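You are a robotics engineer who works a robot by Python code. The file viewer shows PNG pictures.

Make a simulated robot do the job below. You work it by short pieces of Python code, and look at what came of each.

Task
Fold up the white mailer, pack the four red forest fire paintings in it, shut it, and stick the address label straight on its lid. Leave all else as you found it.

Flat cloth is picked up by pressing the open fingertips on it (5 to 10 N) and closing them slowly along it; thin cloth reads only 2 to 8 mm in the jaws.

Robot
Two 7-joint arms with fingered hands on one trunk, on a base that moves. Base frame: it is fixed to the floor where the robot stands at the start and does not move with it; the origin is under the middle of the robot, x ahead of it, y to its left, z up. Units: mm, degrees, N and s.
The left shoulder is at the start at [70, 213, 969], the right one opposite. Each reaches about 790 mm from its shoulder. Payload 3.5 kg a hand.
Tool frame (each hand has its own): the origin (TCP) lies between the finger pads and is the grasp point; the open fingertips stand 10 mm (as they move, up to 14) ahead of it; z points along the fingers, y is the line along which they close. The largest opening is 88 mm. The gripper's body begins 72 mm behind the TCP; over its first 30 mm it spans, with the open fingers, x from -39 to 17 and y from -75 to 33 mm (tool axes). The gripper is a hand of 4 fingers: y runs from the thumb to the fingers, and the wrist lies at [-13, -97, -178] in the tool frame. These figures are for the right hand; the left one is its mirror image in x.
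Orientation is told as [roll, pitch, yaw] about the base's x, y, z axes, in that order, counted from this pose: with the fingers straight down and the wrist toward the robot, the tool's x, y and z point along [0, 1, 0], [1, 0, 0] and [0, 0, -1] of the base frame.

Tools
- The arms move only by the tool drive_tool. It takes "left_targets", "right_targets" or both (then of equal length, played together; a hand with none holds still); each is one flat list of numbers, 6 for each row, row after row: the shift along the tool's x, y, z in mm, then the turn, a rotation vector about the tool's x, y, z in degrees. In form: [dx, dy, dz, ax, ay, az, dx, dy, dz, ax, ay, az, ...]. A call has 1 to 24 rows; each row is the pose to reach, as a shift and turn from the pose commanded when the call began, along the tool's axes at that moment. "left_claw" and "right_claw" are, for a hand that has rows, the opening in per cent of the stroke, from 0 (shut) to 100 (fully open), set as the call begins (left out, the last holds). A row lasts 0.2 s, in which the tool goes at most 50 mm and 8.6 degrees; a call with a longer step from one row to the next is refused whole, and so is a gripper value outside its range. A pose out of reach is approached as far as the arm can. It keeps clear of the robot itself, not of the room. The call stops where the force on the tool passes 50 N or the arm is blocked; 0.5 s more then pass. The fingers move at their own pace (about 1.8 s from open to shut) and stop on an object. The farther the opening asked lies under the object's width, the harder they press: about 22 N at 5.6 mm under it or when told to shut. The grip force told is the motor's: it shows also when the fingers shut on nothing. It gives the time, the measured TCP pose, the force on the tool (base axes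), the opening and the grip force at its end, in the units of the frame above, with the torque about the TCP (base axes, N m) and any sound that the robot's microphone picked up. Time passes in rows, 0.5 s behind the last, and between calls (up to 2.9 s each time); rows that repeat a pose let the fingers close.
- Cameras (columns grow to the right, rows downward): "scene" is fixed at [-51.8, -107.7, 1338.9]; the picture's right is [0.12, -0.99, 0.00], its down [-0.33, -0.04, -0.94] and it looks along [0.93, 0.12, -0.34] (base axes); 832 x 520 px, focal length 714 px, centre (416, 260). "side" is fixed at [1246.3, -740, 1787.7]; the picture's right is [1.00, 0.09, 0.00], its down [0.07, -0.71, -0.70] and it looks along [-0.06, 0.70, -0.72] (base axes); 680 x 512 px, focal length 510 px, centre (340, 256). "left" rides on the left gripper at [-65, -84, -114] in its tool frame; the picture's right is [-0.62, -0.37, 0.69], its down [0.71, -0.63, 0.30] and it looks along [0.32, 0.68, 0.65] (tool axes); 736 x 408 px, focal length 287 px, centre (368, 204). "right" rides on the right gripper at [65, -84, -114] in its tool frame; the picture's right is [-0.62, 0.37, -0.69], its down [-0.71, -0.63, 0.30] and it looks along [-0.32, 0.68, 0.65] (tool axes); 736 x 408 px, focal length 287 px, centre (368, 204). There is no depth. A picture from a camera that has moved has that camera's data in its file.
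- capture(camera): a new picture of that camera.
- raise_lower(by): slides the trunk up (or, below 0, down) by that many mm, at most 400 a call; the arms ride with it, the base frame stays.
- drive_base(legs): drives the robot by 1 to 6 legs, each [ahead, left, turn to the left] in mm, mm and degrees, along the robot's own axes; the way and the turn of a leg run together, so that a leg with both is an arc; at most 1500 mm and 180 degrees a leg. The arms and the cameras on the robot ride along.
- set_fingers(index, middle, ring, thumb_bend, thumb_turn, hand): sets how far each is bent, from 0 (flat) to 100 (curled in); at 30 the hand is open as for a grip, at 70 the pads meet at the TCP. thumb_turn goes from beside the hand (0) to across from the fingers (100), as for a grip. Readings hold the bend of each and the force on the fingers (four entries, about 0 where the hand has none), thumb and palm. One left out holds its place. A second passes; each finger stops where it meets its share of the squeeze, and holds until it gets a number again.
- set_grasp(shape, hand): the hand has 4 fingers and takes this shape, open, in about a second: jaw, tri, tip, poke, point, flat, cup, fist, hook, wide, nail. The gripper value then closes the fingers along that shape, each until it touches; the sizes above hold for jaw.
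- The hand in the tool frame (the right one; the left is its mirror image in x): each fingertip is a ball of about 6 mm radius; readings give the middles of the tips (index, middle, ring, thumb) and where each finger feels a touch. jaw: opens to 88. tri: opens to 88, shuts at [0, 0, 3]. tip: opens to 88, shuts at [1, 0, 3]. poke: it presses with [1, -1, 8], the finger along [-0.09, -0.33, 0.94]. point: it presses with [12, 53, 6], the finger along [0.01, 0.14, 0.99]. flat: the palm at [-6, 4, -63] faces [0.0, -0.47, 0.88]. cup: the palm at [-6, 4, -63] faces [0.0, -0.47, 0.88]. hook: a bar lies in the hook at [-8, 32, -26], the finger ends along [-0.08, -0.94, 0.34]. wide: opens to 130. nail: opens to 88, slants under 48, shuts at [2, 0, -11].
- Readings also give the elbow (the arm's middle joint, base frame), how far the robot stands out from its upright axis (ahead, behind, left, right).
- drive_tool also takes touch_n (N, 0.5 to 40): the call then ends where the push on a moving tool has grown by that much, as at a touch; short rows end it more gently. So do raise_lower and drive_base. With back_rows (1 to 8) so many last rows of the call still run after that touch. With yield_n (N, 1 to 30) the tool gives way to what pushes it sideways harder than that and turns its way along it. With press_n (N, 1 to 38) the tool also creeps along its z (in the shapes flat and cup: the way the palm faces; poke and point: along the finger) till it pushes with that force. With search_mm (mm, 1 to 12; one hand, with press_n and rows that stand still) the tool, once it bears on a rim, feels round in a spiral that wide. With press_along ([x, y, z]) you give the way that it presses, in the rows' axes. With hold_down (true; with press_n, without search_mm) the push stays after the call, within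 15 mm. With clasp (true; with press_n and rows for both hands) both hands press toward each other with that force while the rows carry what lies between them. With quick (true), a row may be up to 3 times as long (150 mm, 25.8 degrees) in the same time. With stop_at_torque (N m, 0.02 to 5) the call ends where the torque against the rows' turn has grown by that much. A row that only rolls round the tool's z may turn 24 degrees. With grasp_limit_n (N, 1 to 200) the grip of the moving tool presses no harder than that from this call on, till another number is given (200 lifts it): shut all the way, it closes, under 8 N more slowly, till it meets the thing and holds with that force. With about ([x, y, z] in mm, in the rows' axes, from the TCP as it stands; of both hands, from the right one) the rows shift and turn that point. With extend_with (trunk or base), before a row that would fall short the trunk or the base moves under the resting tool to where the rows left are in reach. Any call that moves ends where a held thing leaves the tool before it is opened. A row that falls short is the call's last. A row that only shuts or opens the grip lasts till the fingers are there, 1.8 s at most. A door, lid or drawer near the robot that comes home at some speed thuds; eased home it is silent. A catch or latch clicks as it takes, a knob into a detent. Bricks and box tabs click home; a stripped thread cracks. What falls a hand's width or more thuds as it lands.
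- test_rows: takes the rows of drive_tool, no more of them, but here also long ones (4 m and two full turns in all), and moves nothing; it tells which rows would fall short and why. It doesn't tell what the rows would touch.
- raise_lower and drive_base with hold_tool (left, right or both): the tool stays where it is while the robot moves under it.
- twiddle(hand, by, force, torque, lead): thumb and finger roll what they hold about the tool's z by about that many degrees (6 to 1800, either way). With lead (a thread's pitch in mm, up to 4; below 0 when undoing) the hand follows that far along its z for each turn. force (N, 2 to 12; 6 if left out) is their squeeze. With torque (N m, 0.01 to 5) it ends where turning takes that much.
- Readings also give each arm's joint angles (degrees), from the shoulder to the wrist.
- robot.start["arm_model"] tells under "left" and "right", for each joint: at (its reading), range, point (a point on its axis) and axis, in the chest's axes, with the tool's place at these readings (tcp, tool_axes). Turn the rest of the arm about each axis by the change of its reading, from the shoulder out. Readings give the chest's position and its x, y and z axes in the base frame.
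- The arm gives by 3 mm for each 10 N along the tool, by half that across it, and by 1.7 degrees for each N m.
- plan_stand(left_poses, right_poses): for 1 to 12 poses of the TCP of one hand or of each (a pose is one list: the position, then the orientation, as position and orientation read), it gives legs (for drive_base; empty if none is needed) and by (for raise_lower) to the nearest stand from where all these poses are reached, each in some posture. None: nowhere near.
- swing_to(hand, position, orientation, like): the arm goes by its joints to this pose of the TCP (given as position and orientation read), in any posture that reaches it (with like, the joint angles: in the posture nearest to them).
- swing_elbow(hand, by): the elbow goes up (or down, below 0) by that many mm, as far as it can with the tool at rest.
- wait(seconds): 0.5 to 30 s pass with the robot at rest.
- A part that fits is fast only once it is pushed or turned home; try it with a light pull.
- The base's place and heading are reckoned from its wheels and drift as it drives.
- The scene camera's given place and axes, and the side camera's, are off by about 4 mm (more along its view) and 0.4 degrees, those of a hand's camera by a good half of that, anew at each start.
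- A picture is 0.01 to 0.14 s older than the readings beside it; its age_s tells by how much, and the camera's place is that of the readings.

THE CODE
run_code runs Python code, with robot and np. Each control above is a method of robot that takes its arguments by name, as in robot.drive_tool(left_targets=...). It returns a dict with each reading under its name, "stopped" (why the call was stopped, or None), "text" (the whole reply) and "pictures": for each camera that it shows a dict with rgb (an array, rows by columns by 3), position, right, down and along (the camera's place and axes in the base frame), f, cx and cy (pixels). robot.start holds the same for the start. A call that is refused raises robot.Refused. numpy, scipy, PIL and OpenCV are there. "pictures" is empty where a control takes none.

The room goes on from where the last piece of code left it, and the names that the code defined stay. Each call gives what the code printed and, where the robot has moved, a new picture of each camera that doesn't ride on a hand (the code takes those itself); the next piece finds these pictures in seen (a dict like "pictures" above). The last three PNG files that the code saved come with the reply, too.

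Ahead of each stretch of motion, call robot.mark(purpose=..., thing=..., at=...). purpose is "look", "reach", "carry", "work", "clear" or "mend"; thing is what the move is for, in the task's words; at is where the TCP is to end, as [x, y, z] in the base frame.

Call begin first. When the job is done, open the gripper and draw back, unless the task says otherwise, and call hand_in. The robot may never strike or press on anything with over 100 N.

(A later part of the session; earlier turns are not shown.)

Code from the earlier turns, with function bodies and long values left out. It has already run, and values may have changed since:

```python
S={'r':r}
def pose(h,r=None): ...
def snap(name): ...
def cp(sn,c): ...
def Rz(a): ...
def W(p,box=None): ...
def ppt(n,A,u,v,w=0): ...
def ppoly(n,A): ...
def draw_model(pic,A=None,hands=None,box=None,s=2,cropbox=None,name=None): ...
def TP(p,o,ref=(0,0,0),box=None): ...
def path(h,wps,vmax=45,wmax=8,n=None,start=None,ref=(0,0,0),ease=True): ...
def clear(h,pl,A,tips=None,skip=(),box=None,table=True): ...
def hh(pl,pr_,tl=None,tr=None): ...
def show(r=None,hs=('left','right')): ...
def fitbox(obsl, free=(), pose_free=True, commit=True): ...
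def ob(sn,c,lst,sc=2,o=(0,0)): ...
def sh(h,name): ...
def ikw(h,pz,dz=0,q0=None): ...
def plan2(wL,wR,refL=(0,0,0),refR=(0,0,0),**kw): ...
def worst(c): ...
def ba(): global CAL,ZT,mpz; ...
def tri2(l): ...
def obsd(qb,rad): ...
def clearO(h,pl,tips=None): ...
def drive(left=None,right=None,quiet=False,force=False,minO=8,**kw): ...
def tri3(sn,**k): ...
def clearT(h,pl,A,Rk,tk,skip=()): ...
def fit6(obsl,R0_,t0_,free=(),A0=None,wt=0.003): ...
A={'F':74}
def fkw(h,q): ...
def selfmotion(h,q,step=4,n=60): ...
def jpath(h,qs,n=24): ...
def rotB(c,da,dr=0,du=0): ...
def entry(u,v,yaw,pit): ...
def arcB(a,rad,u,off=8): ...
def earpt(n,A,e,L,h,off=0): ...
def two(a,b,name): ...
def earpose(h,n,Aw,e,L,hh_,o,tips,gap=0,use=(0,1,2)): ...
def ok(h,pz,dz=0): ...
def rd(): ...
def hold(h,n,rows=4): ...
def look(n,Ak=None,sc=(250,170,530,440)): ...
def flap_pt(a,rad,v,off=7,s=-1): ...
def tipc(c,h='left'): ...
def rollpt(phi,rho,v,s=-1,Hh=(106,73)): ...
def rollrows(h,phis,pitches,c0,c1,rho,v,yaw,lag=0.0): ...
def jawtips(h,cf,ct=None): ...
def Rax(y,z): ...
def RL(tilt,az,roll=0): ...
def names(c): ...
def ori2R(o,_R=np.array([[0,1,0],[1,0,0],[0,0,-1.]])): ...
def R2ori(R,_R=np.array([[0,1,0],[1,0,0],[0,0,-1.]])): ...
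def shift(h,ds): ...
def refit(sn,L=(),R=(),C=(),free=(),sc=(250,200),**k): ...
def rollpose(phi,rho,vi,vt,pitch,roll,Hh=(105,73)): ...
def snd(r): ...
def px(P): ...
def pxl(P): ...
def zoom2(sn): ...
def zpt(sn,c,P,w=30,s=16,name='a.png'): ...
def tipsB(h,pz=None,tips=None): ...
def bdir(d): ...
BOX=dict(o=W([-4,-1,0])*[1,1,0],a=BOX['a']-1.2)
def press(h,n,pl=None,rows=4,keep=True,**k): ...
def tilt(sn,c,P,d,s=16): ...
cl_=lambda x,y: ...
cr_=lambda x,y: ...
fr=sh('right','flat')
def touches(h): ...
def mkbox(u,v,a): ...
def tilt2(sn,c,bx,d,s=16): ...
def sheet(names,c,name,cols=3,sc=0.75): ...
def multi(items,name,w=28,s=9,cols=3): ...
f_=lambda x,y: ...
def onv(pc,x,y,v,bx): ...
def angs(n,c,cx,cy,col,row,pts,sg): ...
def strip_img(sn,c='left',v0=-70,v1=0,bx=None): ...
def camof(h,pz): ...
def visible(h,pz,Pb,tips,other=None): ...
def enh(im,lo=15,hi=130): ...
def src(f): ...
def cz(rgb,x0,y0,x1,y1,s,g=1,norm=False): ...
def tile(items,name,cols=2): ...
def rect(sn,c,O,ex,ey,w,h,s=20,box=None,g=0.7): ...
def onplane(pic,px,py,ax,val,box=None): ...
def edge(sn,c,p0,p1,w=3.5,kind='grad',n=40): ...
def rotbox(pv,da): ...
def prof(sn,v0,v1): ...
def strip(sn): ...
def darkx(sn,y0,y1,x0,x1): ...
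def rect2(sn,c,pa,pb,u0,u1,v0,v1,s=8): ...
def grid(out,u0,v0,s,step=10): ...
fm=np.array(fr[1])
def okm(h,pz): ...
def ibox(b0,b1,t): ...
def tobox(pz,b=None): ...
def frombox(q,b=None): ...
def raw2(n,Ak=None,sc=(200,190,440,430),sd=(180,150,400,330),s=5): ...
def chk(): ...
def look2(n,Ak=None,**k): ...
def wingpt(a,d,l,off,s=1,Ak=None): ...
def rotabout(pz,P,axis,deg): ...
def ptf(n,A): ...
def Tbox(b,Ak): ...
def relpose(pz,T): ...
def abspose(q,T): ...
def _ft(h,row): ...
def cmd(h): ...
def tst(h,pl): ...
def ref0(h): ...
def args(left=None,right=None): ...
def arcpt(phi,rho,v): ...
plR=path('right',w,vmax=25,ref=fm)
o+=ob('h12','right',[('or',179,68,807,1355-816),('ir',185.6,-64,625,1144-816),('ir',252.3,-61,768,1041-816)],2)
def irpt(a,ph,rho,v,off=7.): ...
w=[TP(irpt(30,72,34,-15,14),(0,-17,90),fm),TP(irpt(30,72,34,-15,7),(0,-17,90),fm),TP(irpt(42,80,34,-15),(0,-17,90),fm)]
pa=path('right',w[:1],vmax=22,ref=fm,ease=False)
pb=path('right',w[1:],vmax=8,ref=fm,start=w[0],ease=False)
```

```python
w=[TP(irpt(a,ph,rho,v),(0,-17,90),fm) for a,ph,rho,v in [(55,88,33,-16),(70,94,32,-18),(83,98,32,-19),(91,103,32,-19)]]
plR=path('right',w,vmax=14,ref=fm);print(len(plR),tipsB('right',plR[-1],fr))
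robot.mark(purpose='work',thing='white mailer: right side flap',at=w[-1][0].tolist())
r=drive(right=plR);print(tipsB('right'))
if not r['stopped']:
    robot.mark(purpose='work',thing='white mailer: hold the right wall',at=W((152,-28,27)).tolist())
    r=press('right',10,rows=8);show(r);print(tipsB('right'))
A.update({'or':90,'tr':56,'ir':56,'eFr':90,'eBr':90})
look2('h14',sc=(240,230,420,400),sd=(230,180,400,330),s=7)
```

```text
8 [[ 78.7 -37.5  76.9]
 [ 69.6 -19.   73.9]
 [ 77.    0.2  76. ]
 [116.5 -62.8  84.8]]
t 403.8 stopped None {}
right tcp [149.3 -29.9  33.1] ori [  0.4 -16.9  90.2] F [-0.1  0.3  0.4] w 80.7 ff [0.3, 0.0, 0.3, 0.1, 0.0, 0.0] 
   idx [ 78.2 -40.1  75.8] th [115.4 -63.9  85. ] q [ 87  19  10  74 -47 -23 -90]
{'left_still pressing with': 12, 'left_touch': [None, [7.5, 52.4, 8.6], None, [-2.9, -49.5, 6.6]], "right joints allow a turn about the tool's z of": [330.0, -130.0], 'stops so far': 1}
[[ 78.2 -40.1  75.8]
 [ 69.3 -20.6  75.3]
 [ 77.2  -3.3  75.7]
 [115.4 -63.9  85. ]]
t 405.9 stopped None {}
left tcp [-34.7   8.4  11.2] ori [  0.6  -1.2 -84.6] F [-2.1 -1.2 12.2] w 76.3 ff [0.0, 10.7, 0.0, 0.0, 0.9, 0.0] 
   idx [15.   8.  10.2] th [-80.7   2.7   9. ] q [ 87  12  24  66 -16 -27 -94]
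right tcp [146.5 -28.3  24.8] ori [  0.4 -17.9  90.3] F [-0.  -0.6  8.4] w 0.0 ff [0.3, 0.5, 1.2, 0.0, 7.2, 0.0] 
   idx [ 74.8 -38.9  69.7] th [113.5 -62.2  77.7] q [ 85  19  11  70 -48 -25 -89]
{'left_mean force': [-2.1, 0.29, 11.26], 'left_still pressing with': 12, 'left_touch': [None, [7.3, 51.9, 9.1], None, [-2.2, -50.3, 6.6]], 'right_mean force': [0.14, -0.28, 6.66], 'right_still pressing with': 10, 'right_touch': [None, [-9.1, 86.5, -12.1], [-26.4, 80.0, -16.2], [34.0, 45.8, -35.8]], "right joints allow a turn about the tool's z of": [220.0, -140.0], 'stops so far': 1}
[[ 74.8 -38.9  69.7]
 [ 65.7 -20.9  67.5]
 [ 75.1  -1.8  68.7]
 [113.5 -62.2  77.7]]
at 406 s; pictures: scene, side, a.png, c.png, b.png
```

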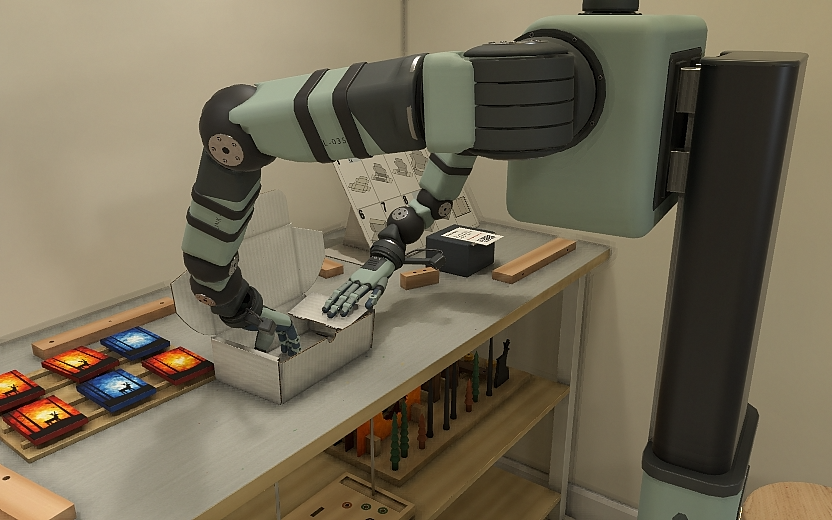

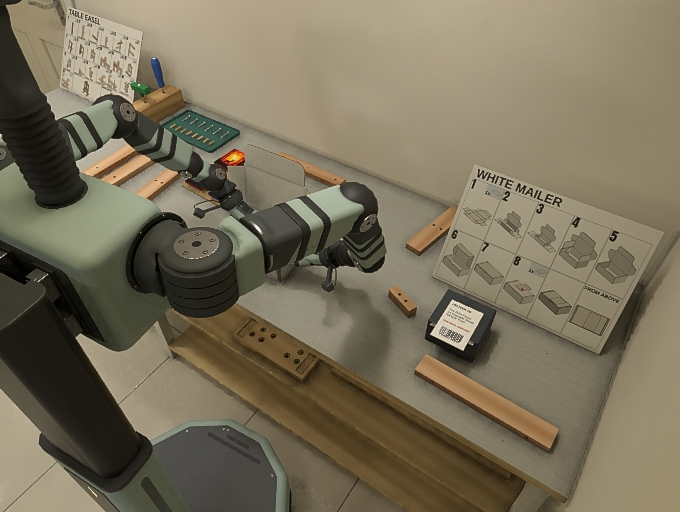

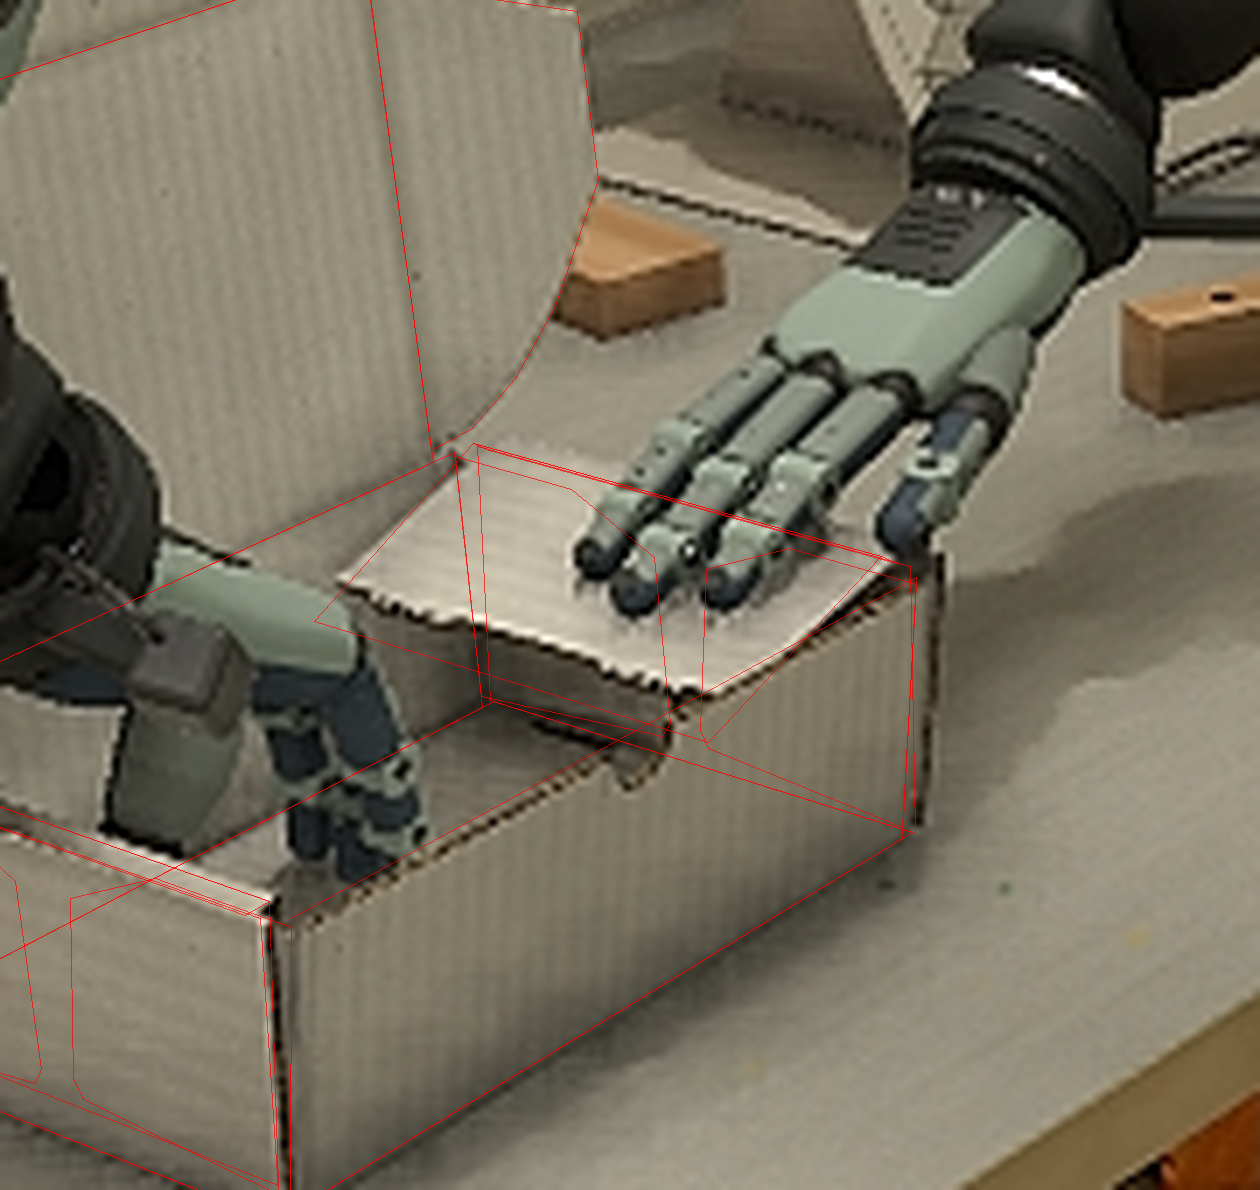

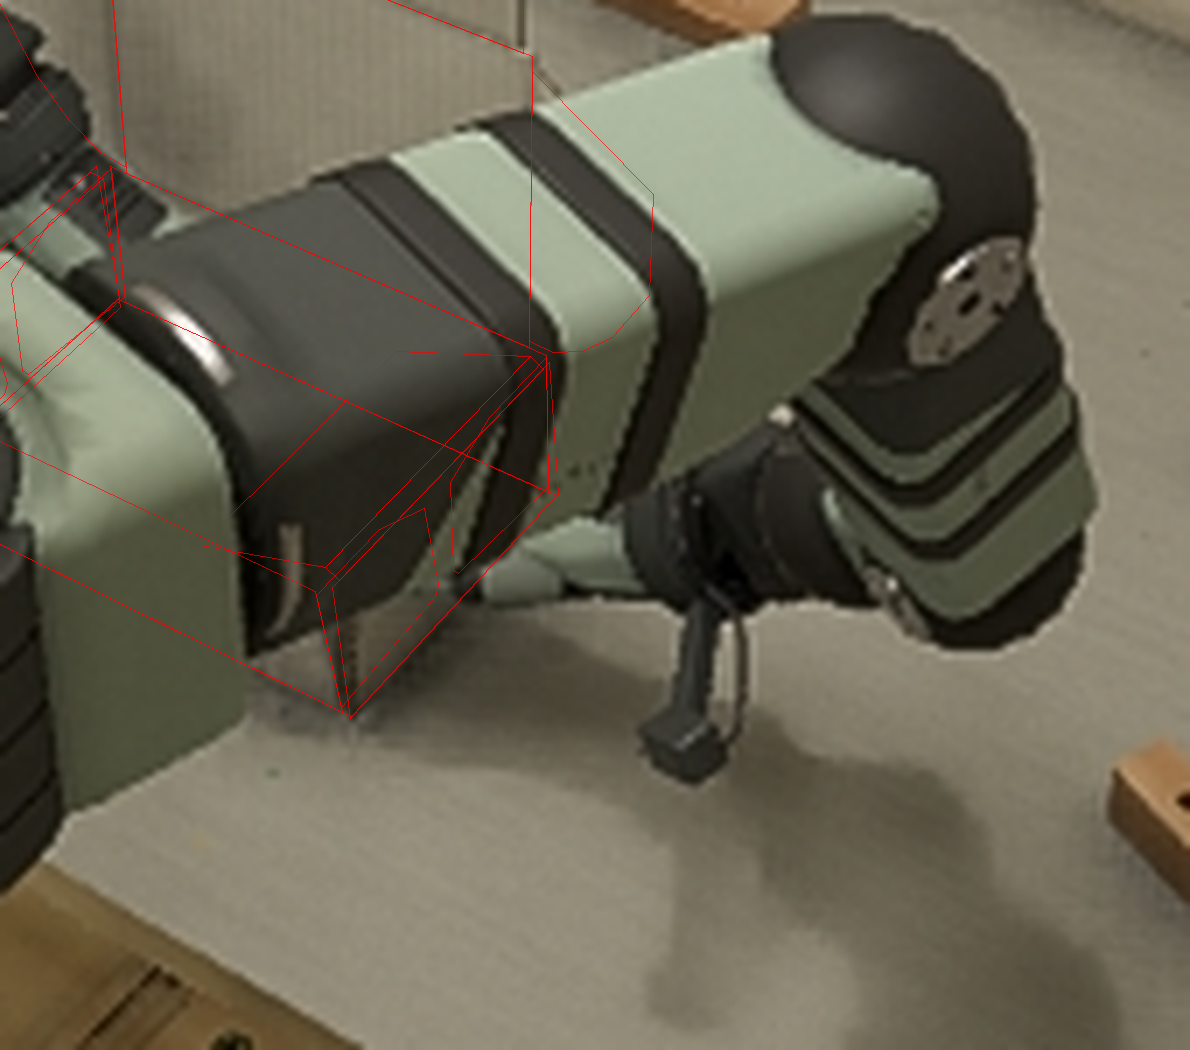

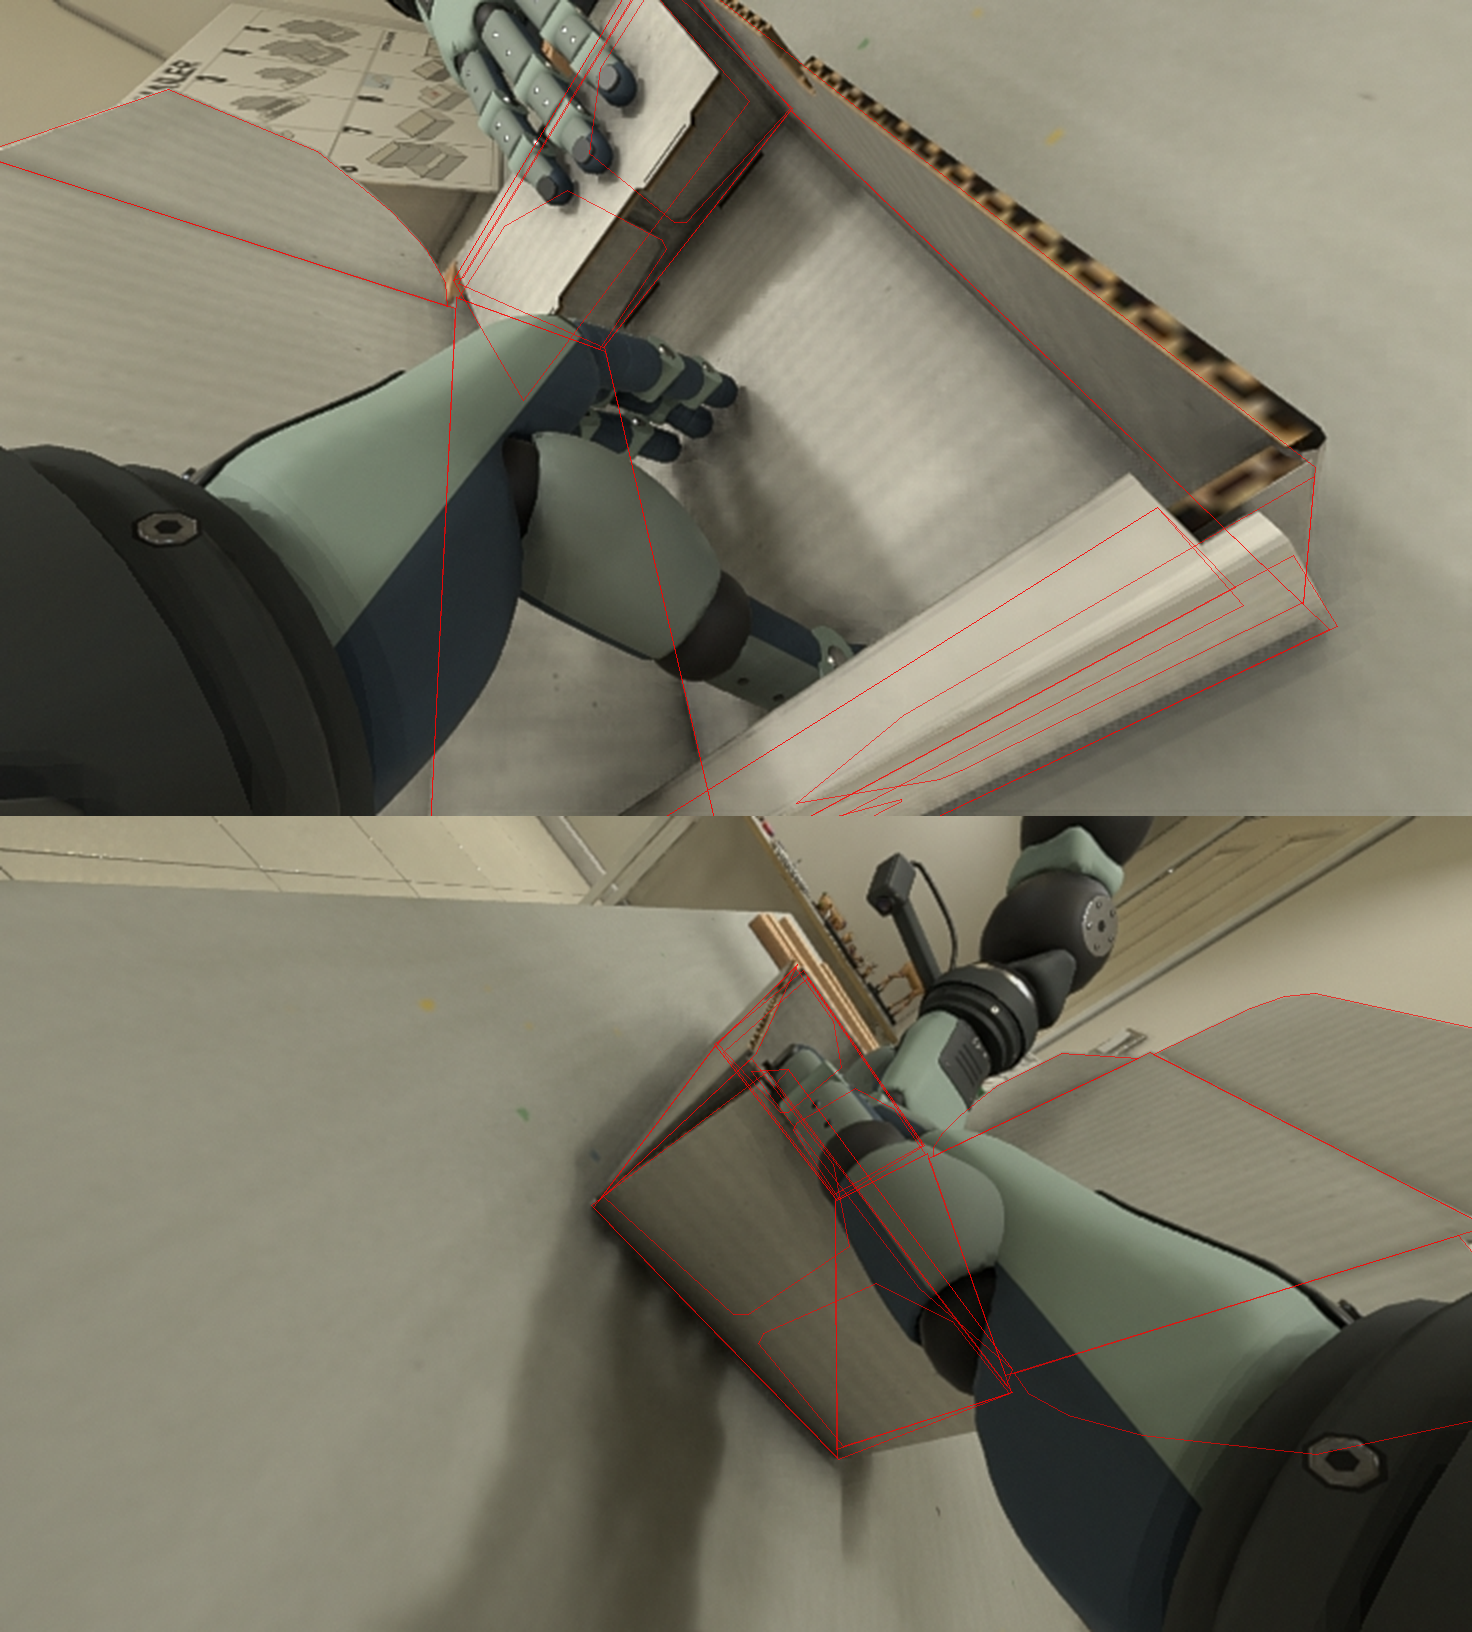

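```python
o=ob('h14','scene',[('or',179,-68,941,557),('ir',252.3,61,341,582)],7,(240,230))
o+=ob('h14','side',[('or',179,-68,351,585)],7,(230,180))[:0]
o+=ob('h14','left',[('ir',252.3,-61,719,73),('ir',252.3,-49,691,108),('ir',252.3,-22,638,188),('ir',185.6,64,464,240)],2)
fitbox(o,free=('or','tr','ir'),pose_free=False)
print(ppoly('ir',A),ppoly('or',A))
two(draw_model(cp('h14','right'),A,s=6,cropbox=(270,60,520,220)),draw_model(cp('h14','left'),A,s=5,cropbox=(200,0,420,190)),'b.png')
print(S['r']['right_fingertips'],S['r'].get('right_finger bend'),[k for k in S['r'] if 'right' in k])
```

```text
box in BOX0 [-172.5   70.2    0. ] -1.16 {'or': np.float64(77.9), 'tr': np.float64(78.4), 'ir': np.float64(36.3)} res [ 0.6 -0.7  0.6 -0.2  0.2 -0.8  0.8  0.6 -0.2 -0.8 -0.5 12.9]
[[117.4 -64.   71.9]
 [ 52.3 -61.   57.4]
 [ 52.3  61.   57.4]
 [117.4  64.   71.9]] [[109.  -68.    1. ]
 [123.7 -68.   69.4]
 [123.7  68.   69.4]
 [109.   68.    1. ]]
[[10.4, 82.1, -20.6], [-7.7, 90.0, -15.9], [-26.7, 81.3, -20.1], [34.0, 47.9, -39.9]] None ['right_position', 'right_orientation', 'right_contact_force', 'right_mean force', 'right_still pressing with', 'right_torque', 'right_width', 'right_gripper_force', 'right_shape', 'right_bend', 'right_finger forces', 'right_fingertips', 'right_touch', 'right_joint angles', 'right_elbow', "right joints allow a turn about the tool's z of"]
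at 406 s; pictures: b.png
```

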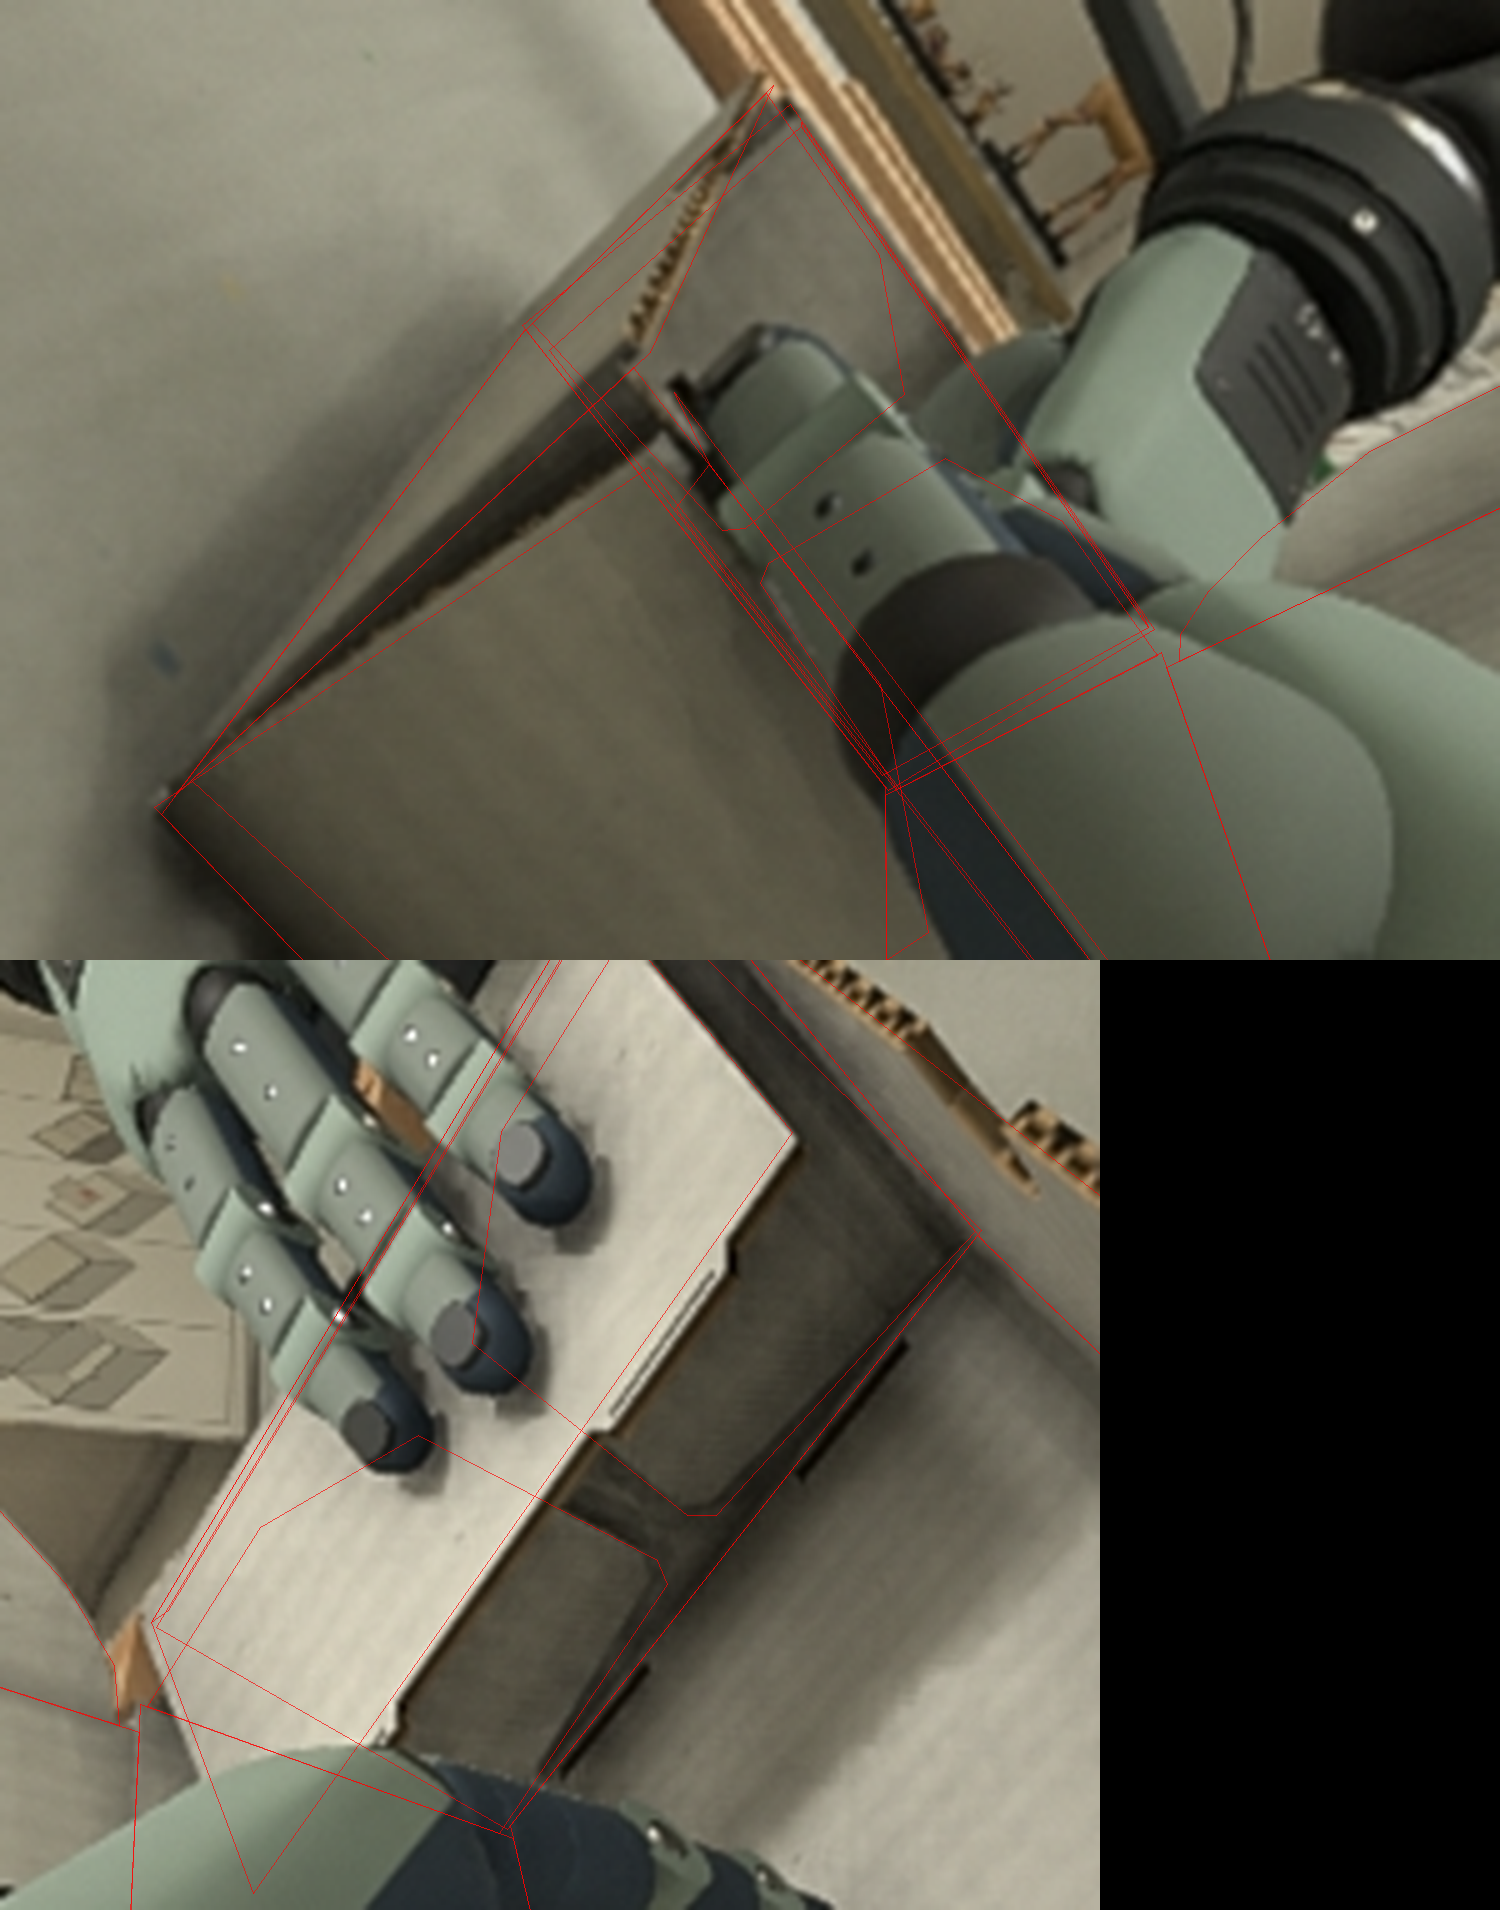

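```python
pR=pose('right');Pth=tipsB('right')[3]-[0,0,6]
pl=[]
for f in (.2,.45,.7,.9,1,1,1):
    p,R=rotabout(pR,Pth,(1,0,0),-4*f);pl.append((p+Rz(BOX['a'])@np.array([-15.5*f,0,2.5*f]),R))
print(hh([pose('left')],pl[-1:]))
robot.mark(purpose='work',thing='white mailer: hold the right wall',at=pl[-1][0].tolist())
r=press('right',10,pl);show(r);print(tipsB('right'))
A.update({'or':90,'tr':62,'ir':52})
look2('h15',sc=(240,230,420,400),sd=(230,180,400,330),s=7)
```

```text
[(46, 'idx', 'midT')]
t 407.8 stopped None {}
left tcp [-34.8   8.8  11.1] ori [  0.7  -1.2 -84.6] F [-1.6 -0.6 12.8] w 75.9 ff [0.0, 11.3, 0.0, 0.0, 1.6, 0.0] 
   idx [14.9  8.3 10.1] th [-80.8   3.    8.9] q [ 87  12  24  66 -16 -27 -94]
right tcp [135.1 -31.4  23.1] ori [  4.7 -17.8  88.9] F [3.  0.4 9.7] w 0.0 ff [0.0, 0.0, 1.1, 0.1, 7.2, 0.0] 
   idx [ 64.6 -38.2  68.4] th [102.2 -62.3  77.5] q [ 83  18  13  68 -47 -27 -84]
{'left_mean force': [-2.47, 0.47, 12.33], 'left_still pressing with': 12, 'left_touch': [None, [6.8, 52.5, 8.9], None, [-2.9, -50.6, 7.1]], 'right_mean force': [2.03, -1.17, 8.98], 'right_still pressing with': 10, 'right_touch': [None, None, [-27.4, 79.5, -16.7], [34.0, 44.0, -36.4]], "right joints allow a turn about the tool's z of": [200.0, -150.0], 'stops so far': 1}
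[[ 64.6 -38.2  68.4]
 [ 54.6 -19.6  64.8]
 [ 63.7  -1.7  64.9]
 [102.2 -62.3  77.5]]
at 408 s; pictures: scene, side, a.png, c.png, b.png
```

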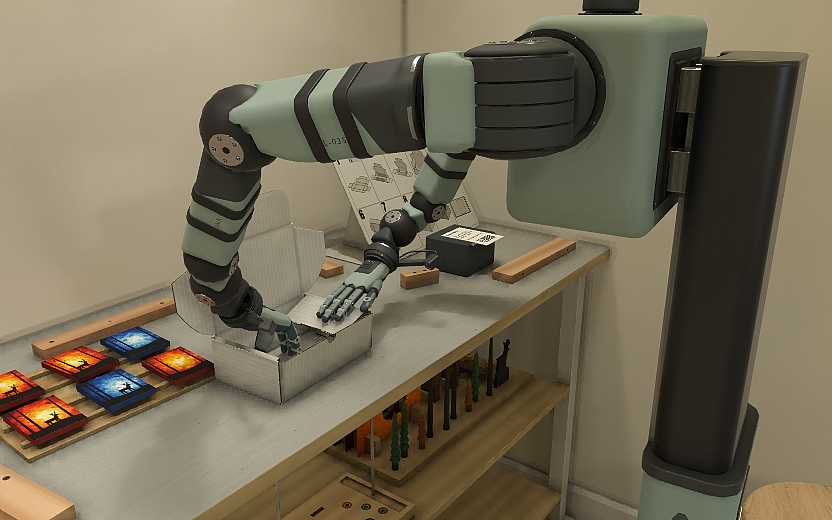

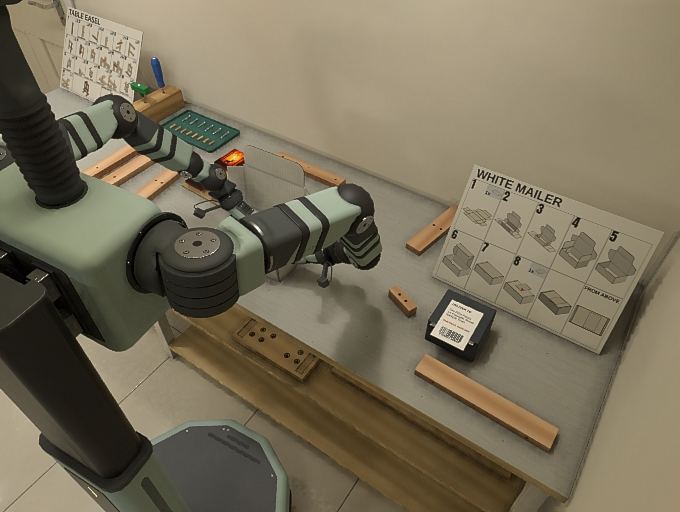

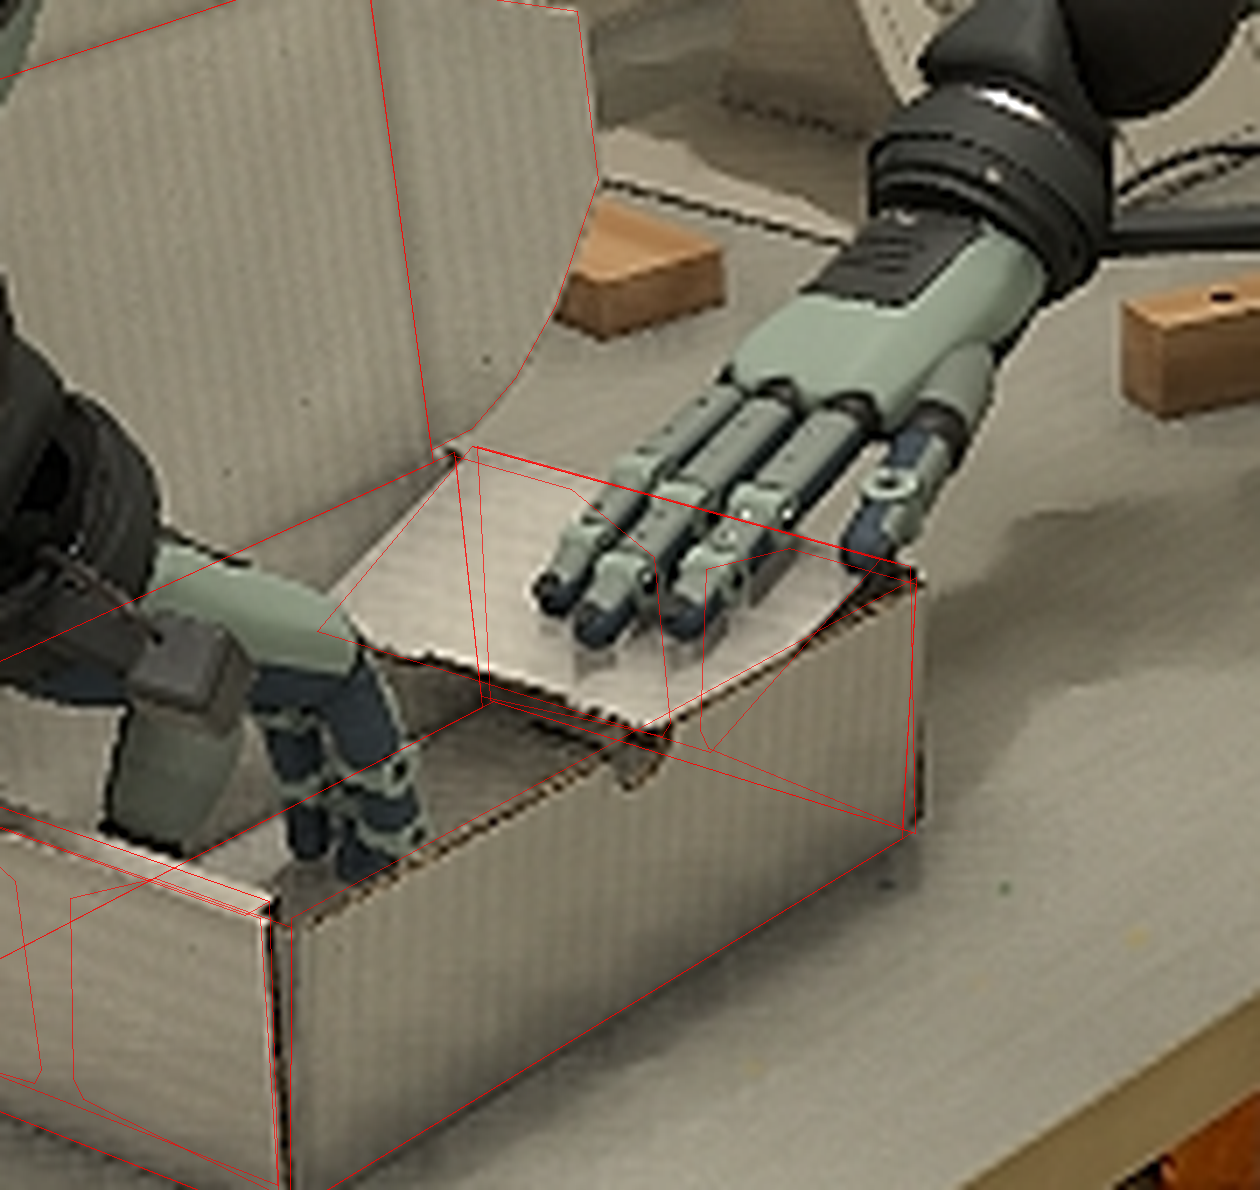

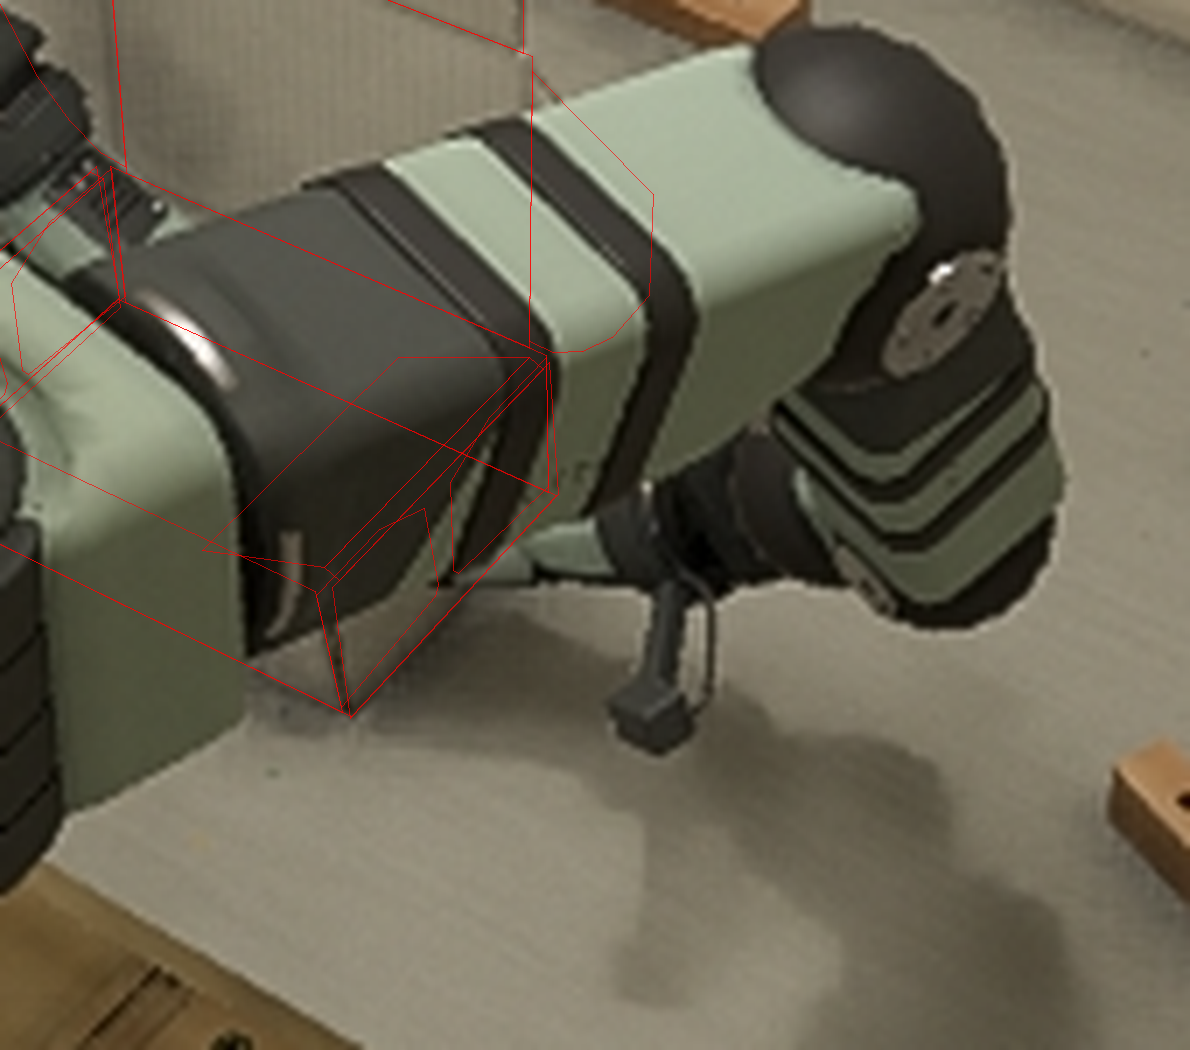

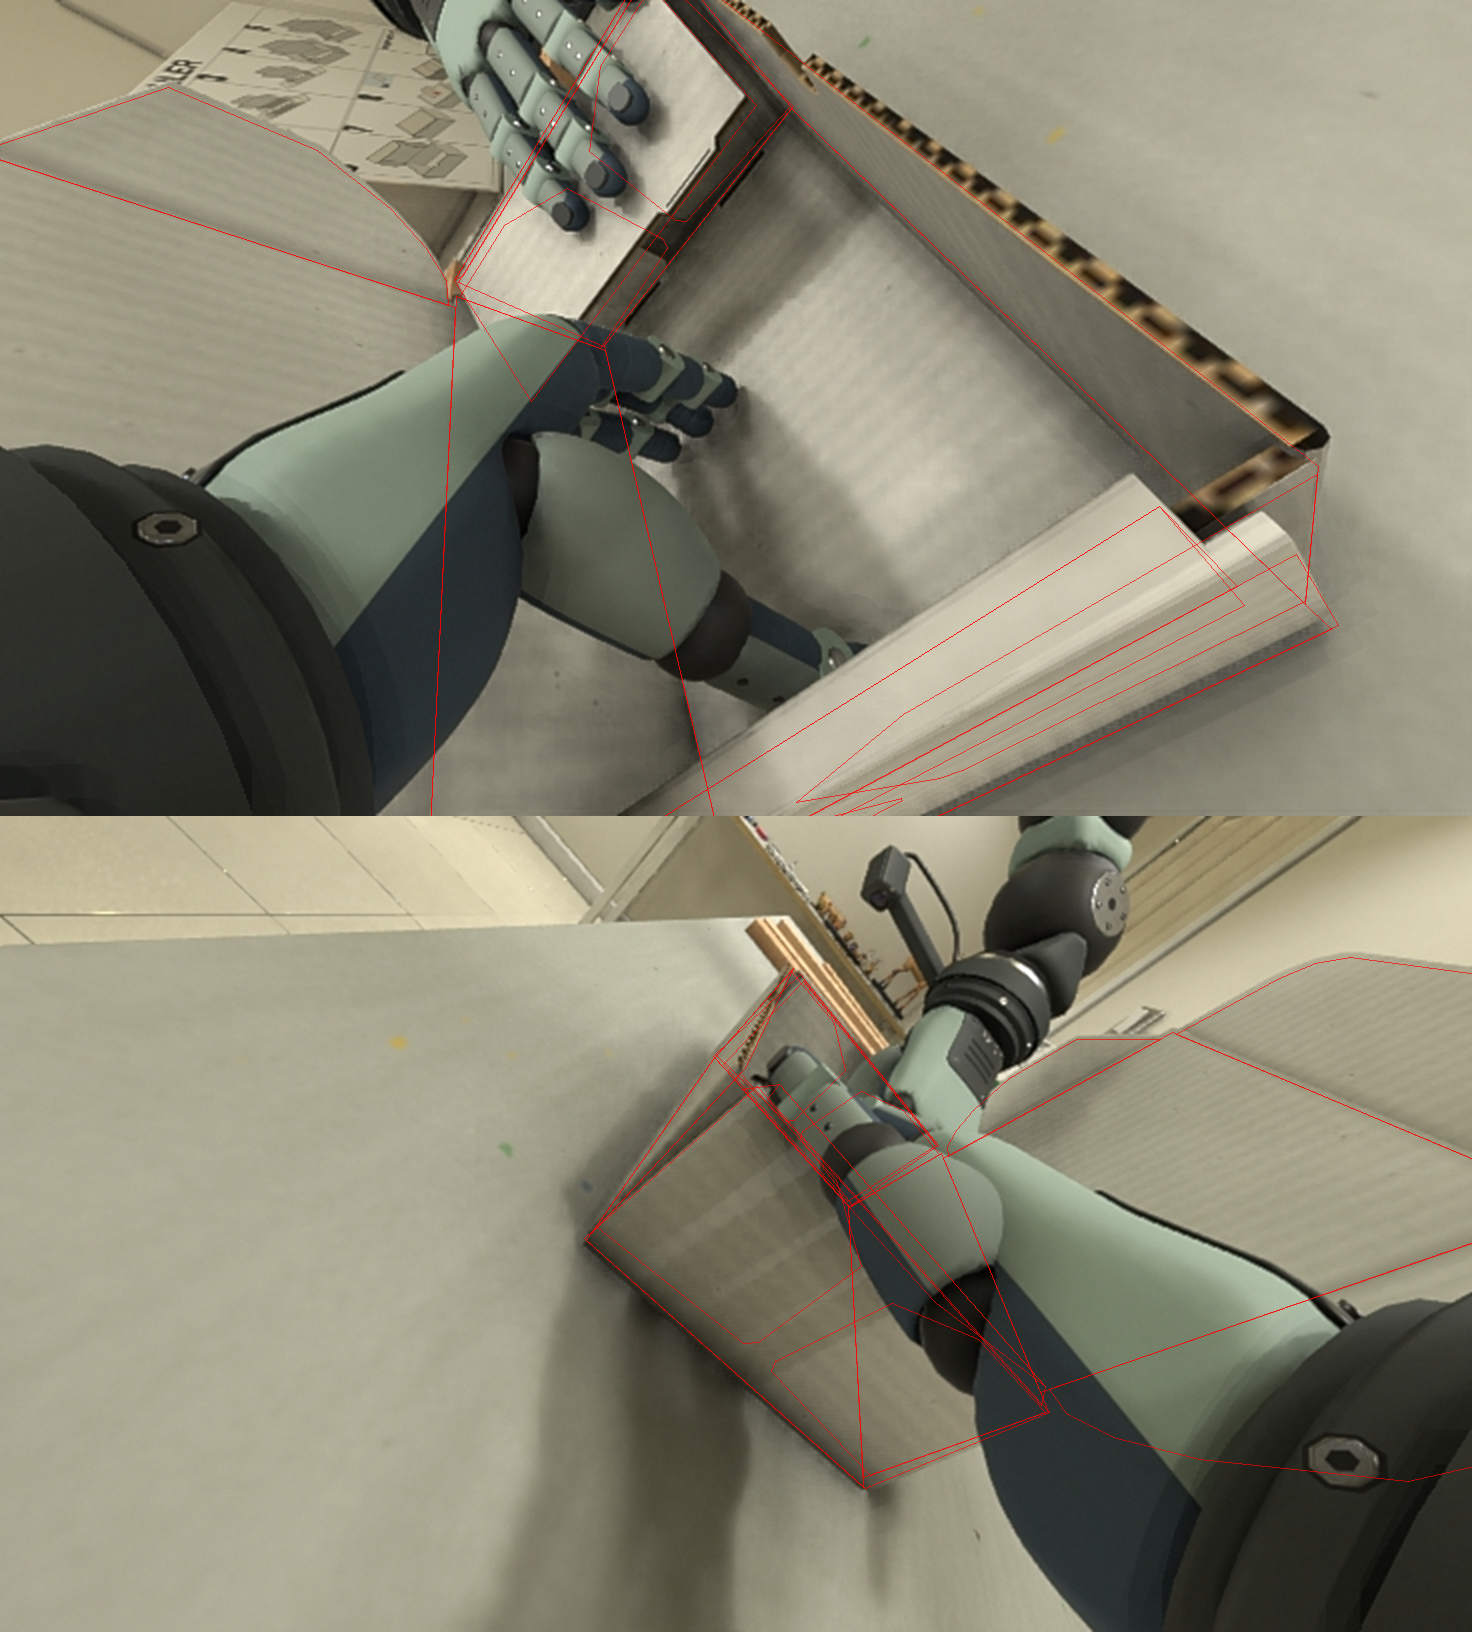

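```python
pR=pose('right');Pth=tipsB('right')[3]-[0,0,6]
pl=[]
for f in (.35,.7,1,1):
    p,R=rotabout(pR,Pth,(1,0,0),-4*f);pl.append((p+Rz(BOX['a'])@np.array([-1.5*f,0,0]),R))
robot.mark(purpose='work',thing='white mailer: hold the right wall',at=pl[-1][0].tolist())
r=press('right',10,pl);show(r,('right',));print(tipsB('right'))
snap('h16');two(draw_model(cp('h16','left'),A,s=5,cropbox=(200,0,420,190)),draw_model(cp('h16','scene'),A,s=10,cropbox=(280,270,390,360)),'b.png')
```

```text
t 409.2 stopped None {}
right tcp [131.2 -34.9  21.7] ori [  8.1 -18.   87.9] F [ 1.8 -0.3 11.6] w 0.0 ff [0.0, 0.0, 6.7, 0.0, 4.1, 0.0] 
   idx [ 61.  -39.2  67.6] th [ 98.8 -61.9  77. ] q [ 82  18  15  65 -47 -31 -81]
{'left_still pressing with': 12, 'left_touch': [None, [6.4, 52.4, 8.8], None, [-3.4, -51.7, 6.8]], 'right_still pressing with': 10, 'right_touch': [None, None, [-26.8, 47.4, -42.1], [32.0, 41.7, -36.7]], "right joints allow a turn about the tool's z of": [190.0, -160.0], 'stops so far': 1}
[[ 61.  -39.2  67.6]
 [ 50.9 -20.9  63.1]
 [ 58.1  -3.1  64.3]
 [ 98.8 -61.9  77. ]]
at 409 s; pictures: scene, side, b.png
```

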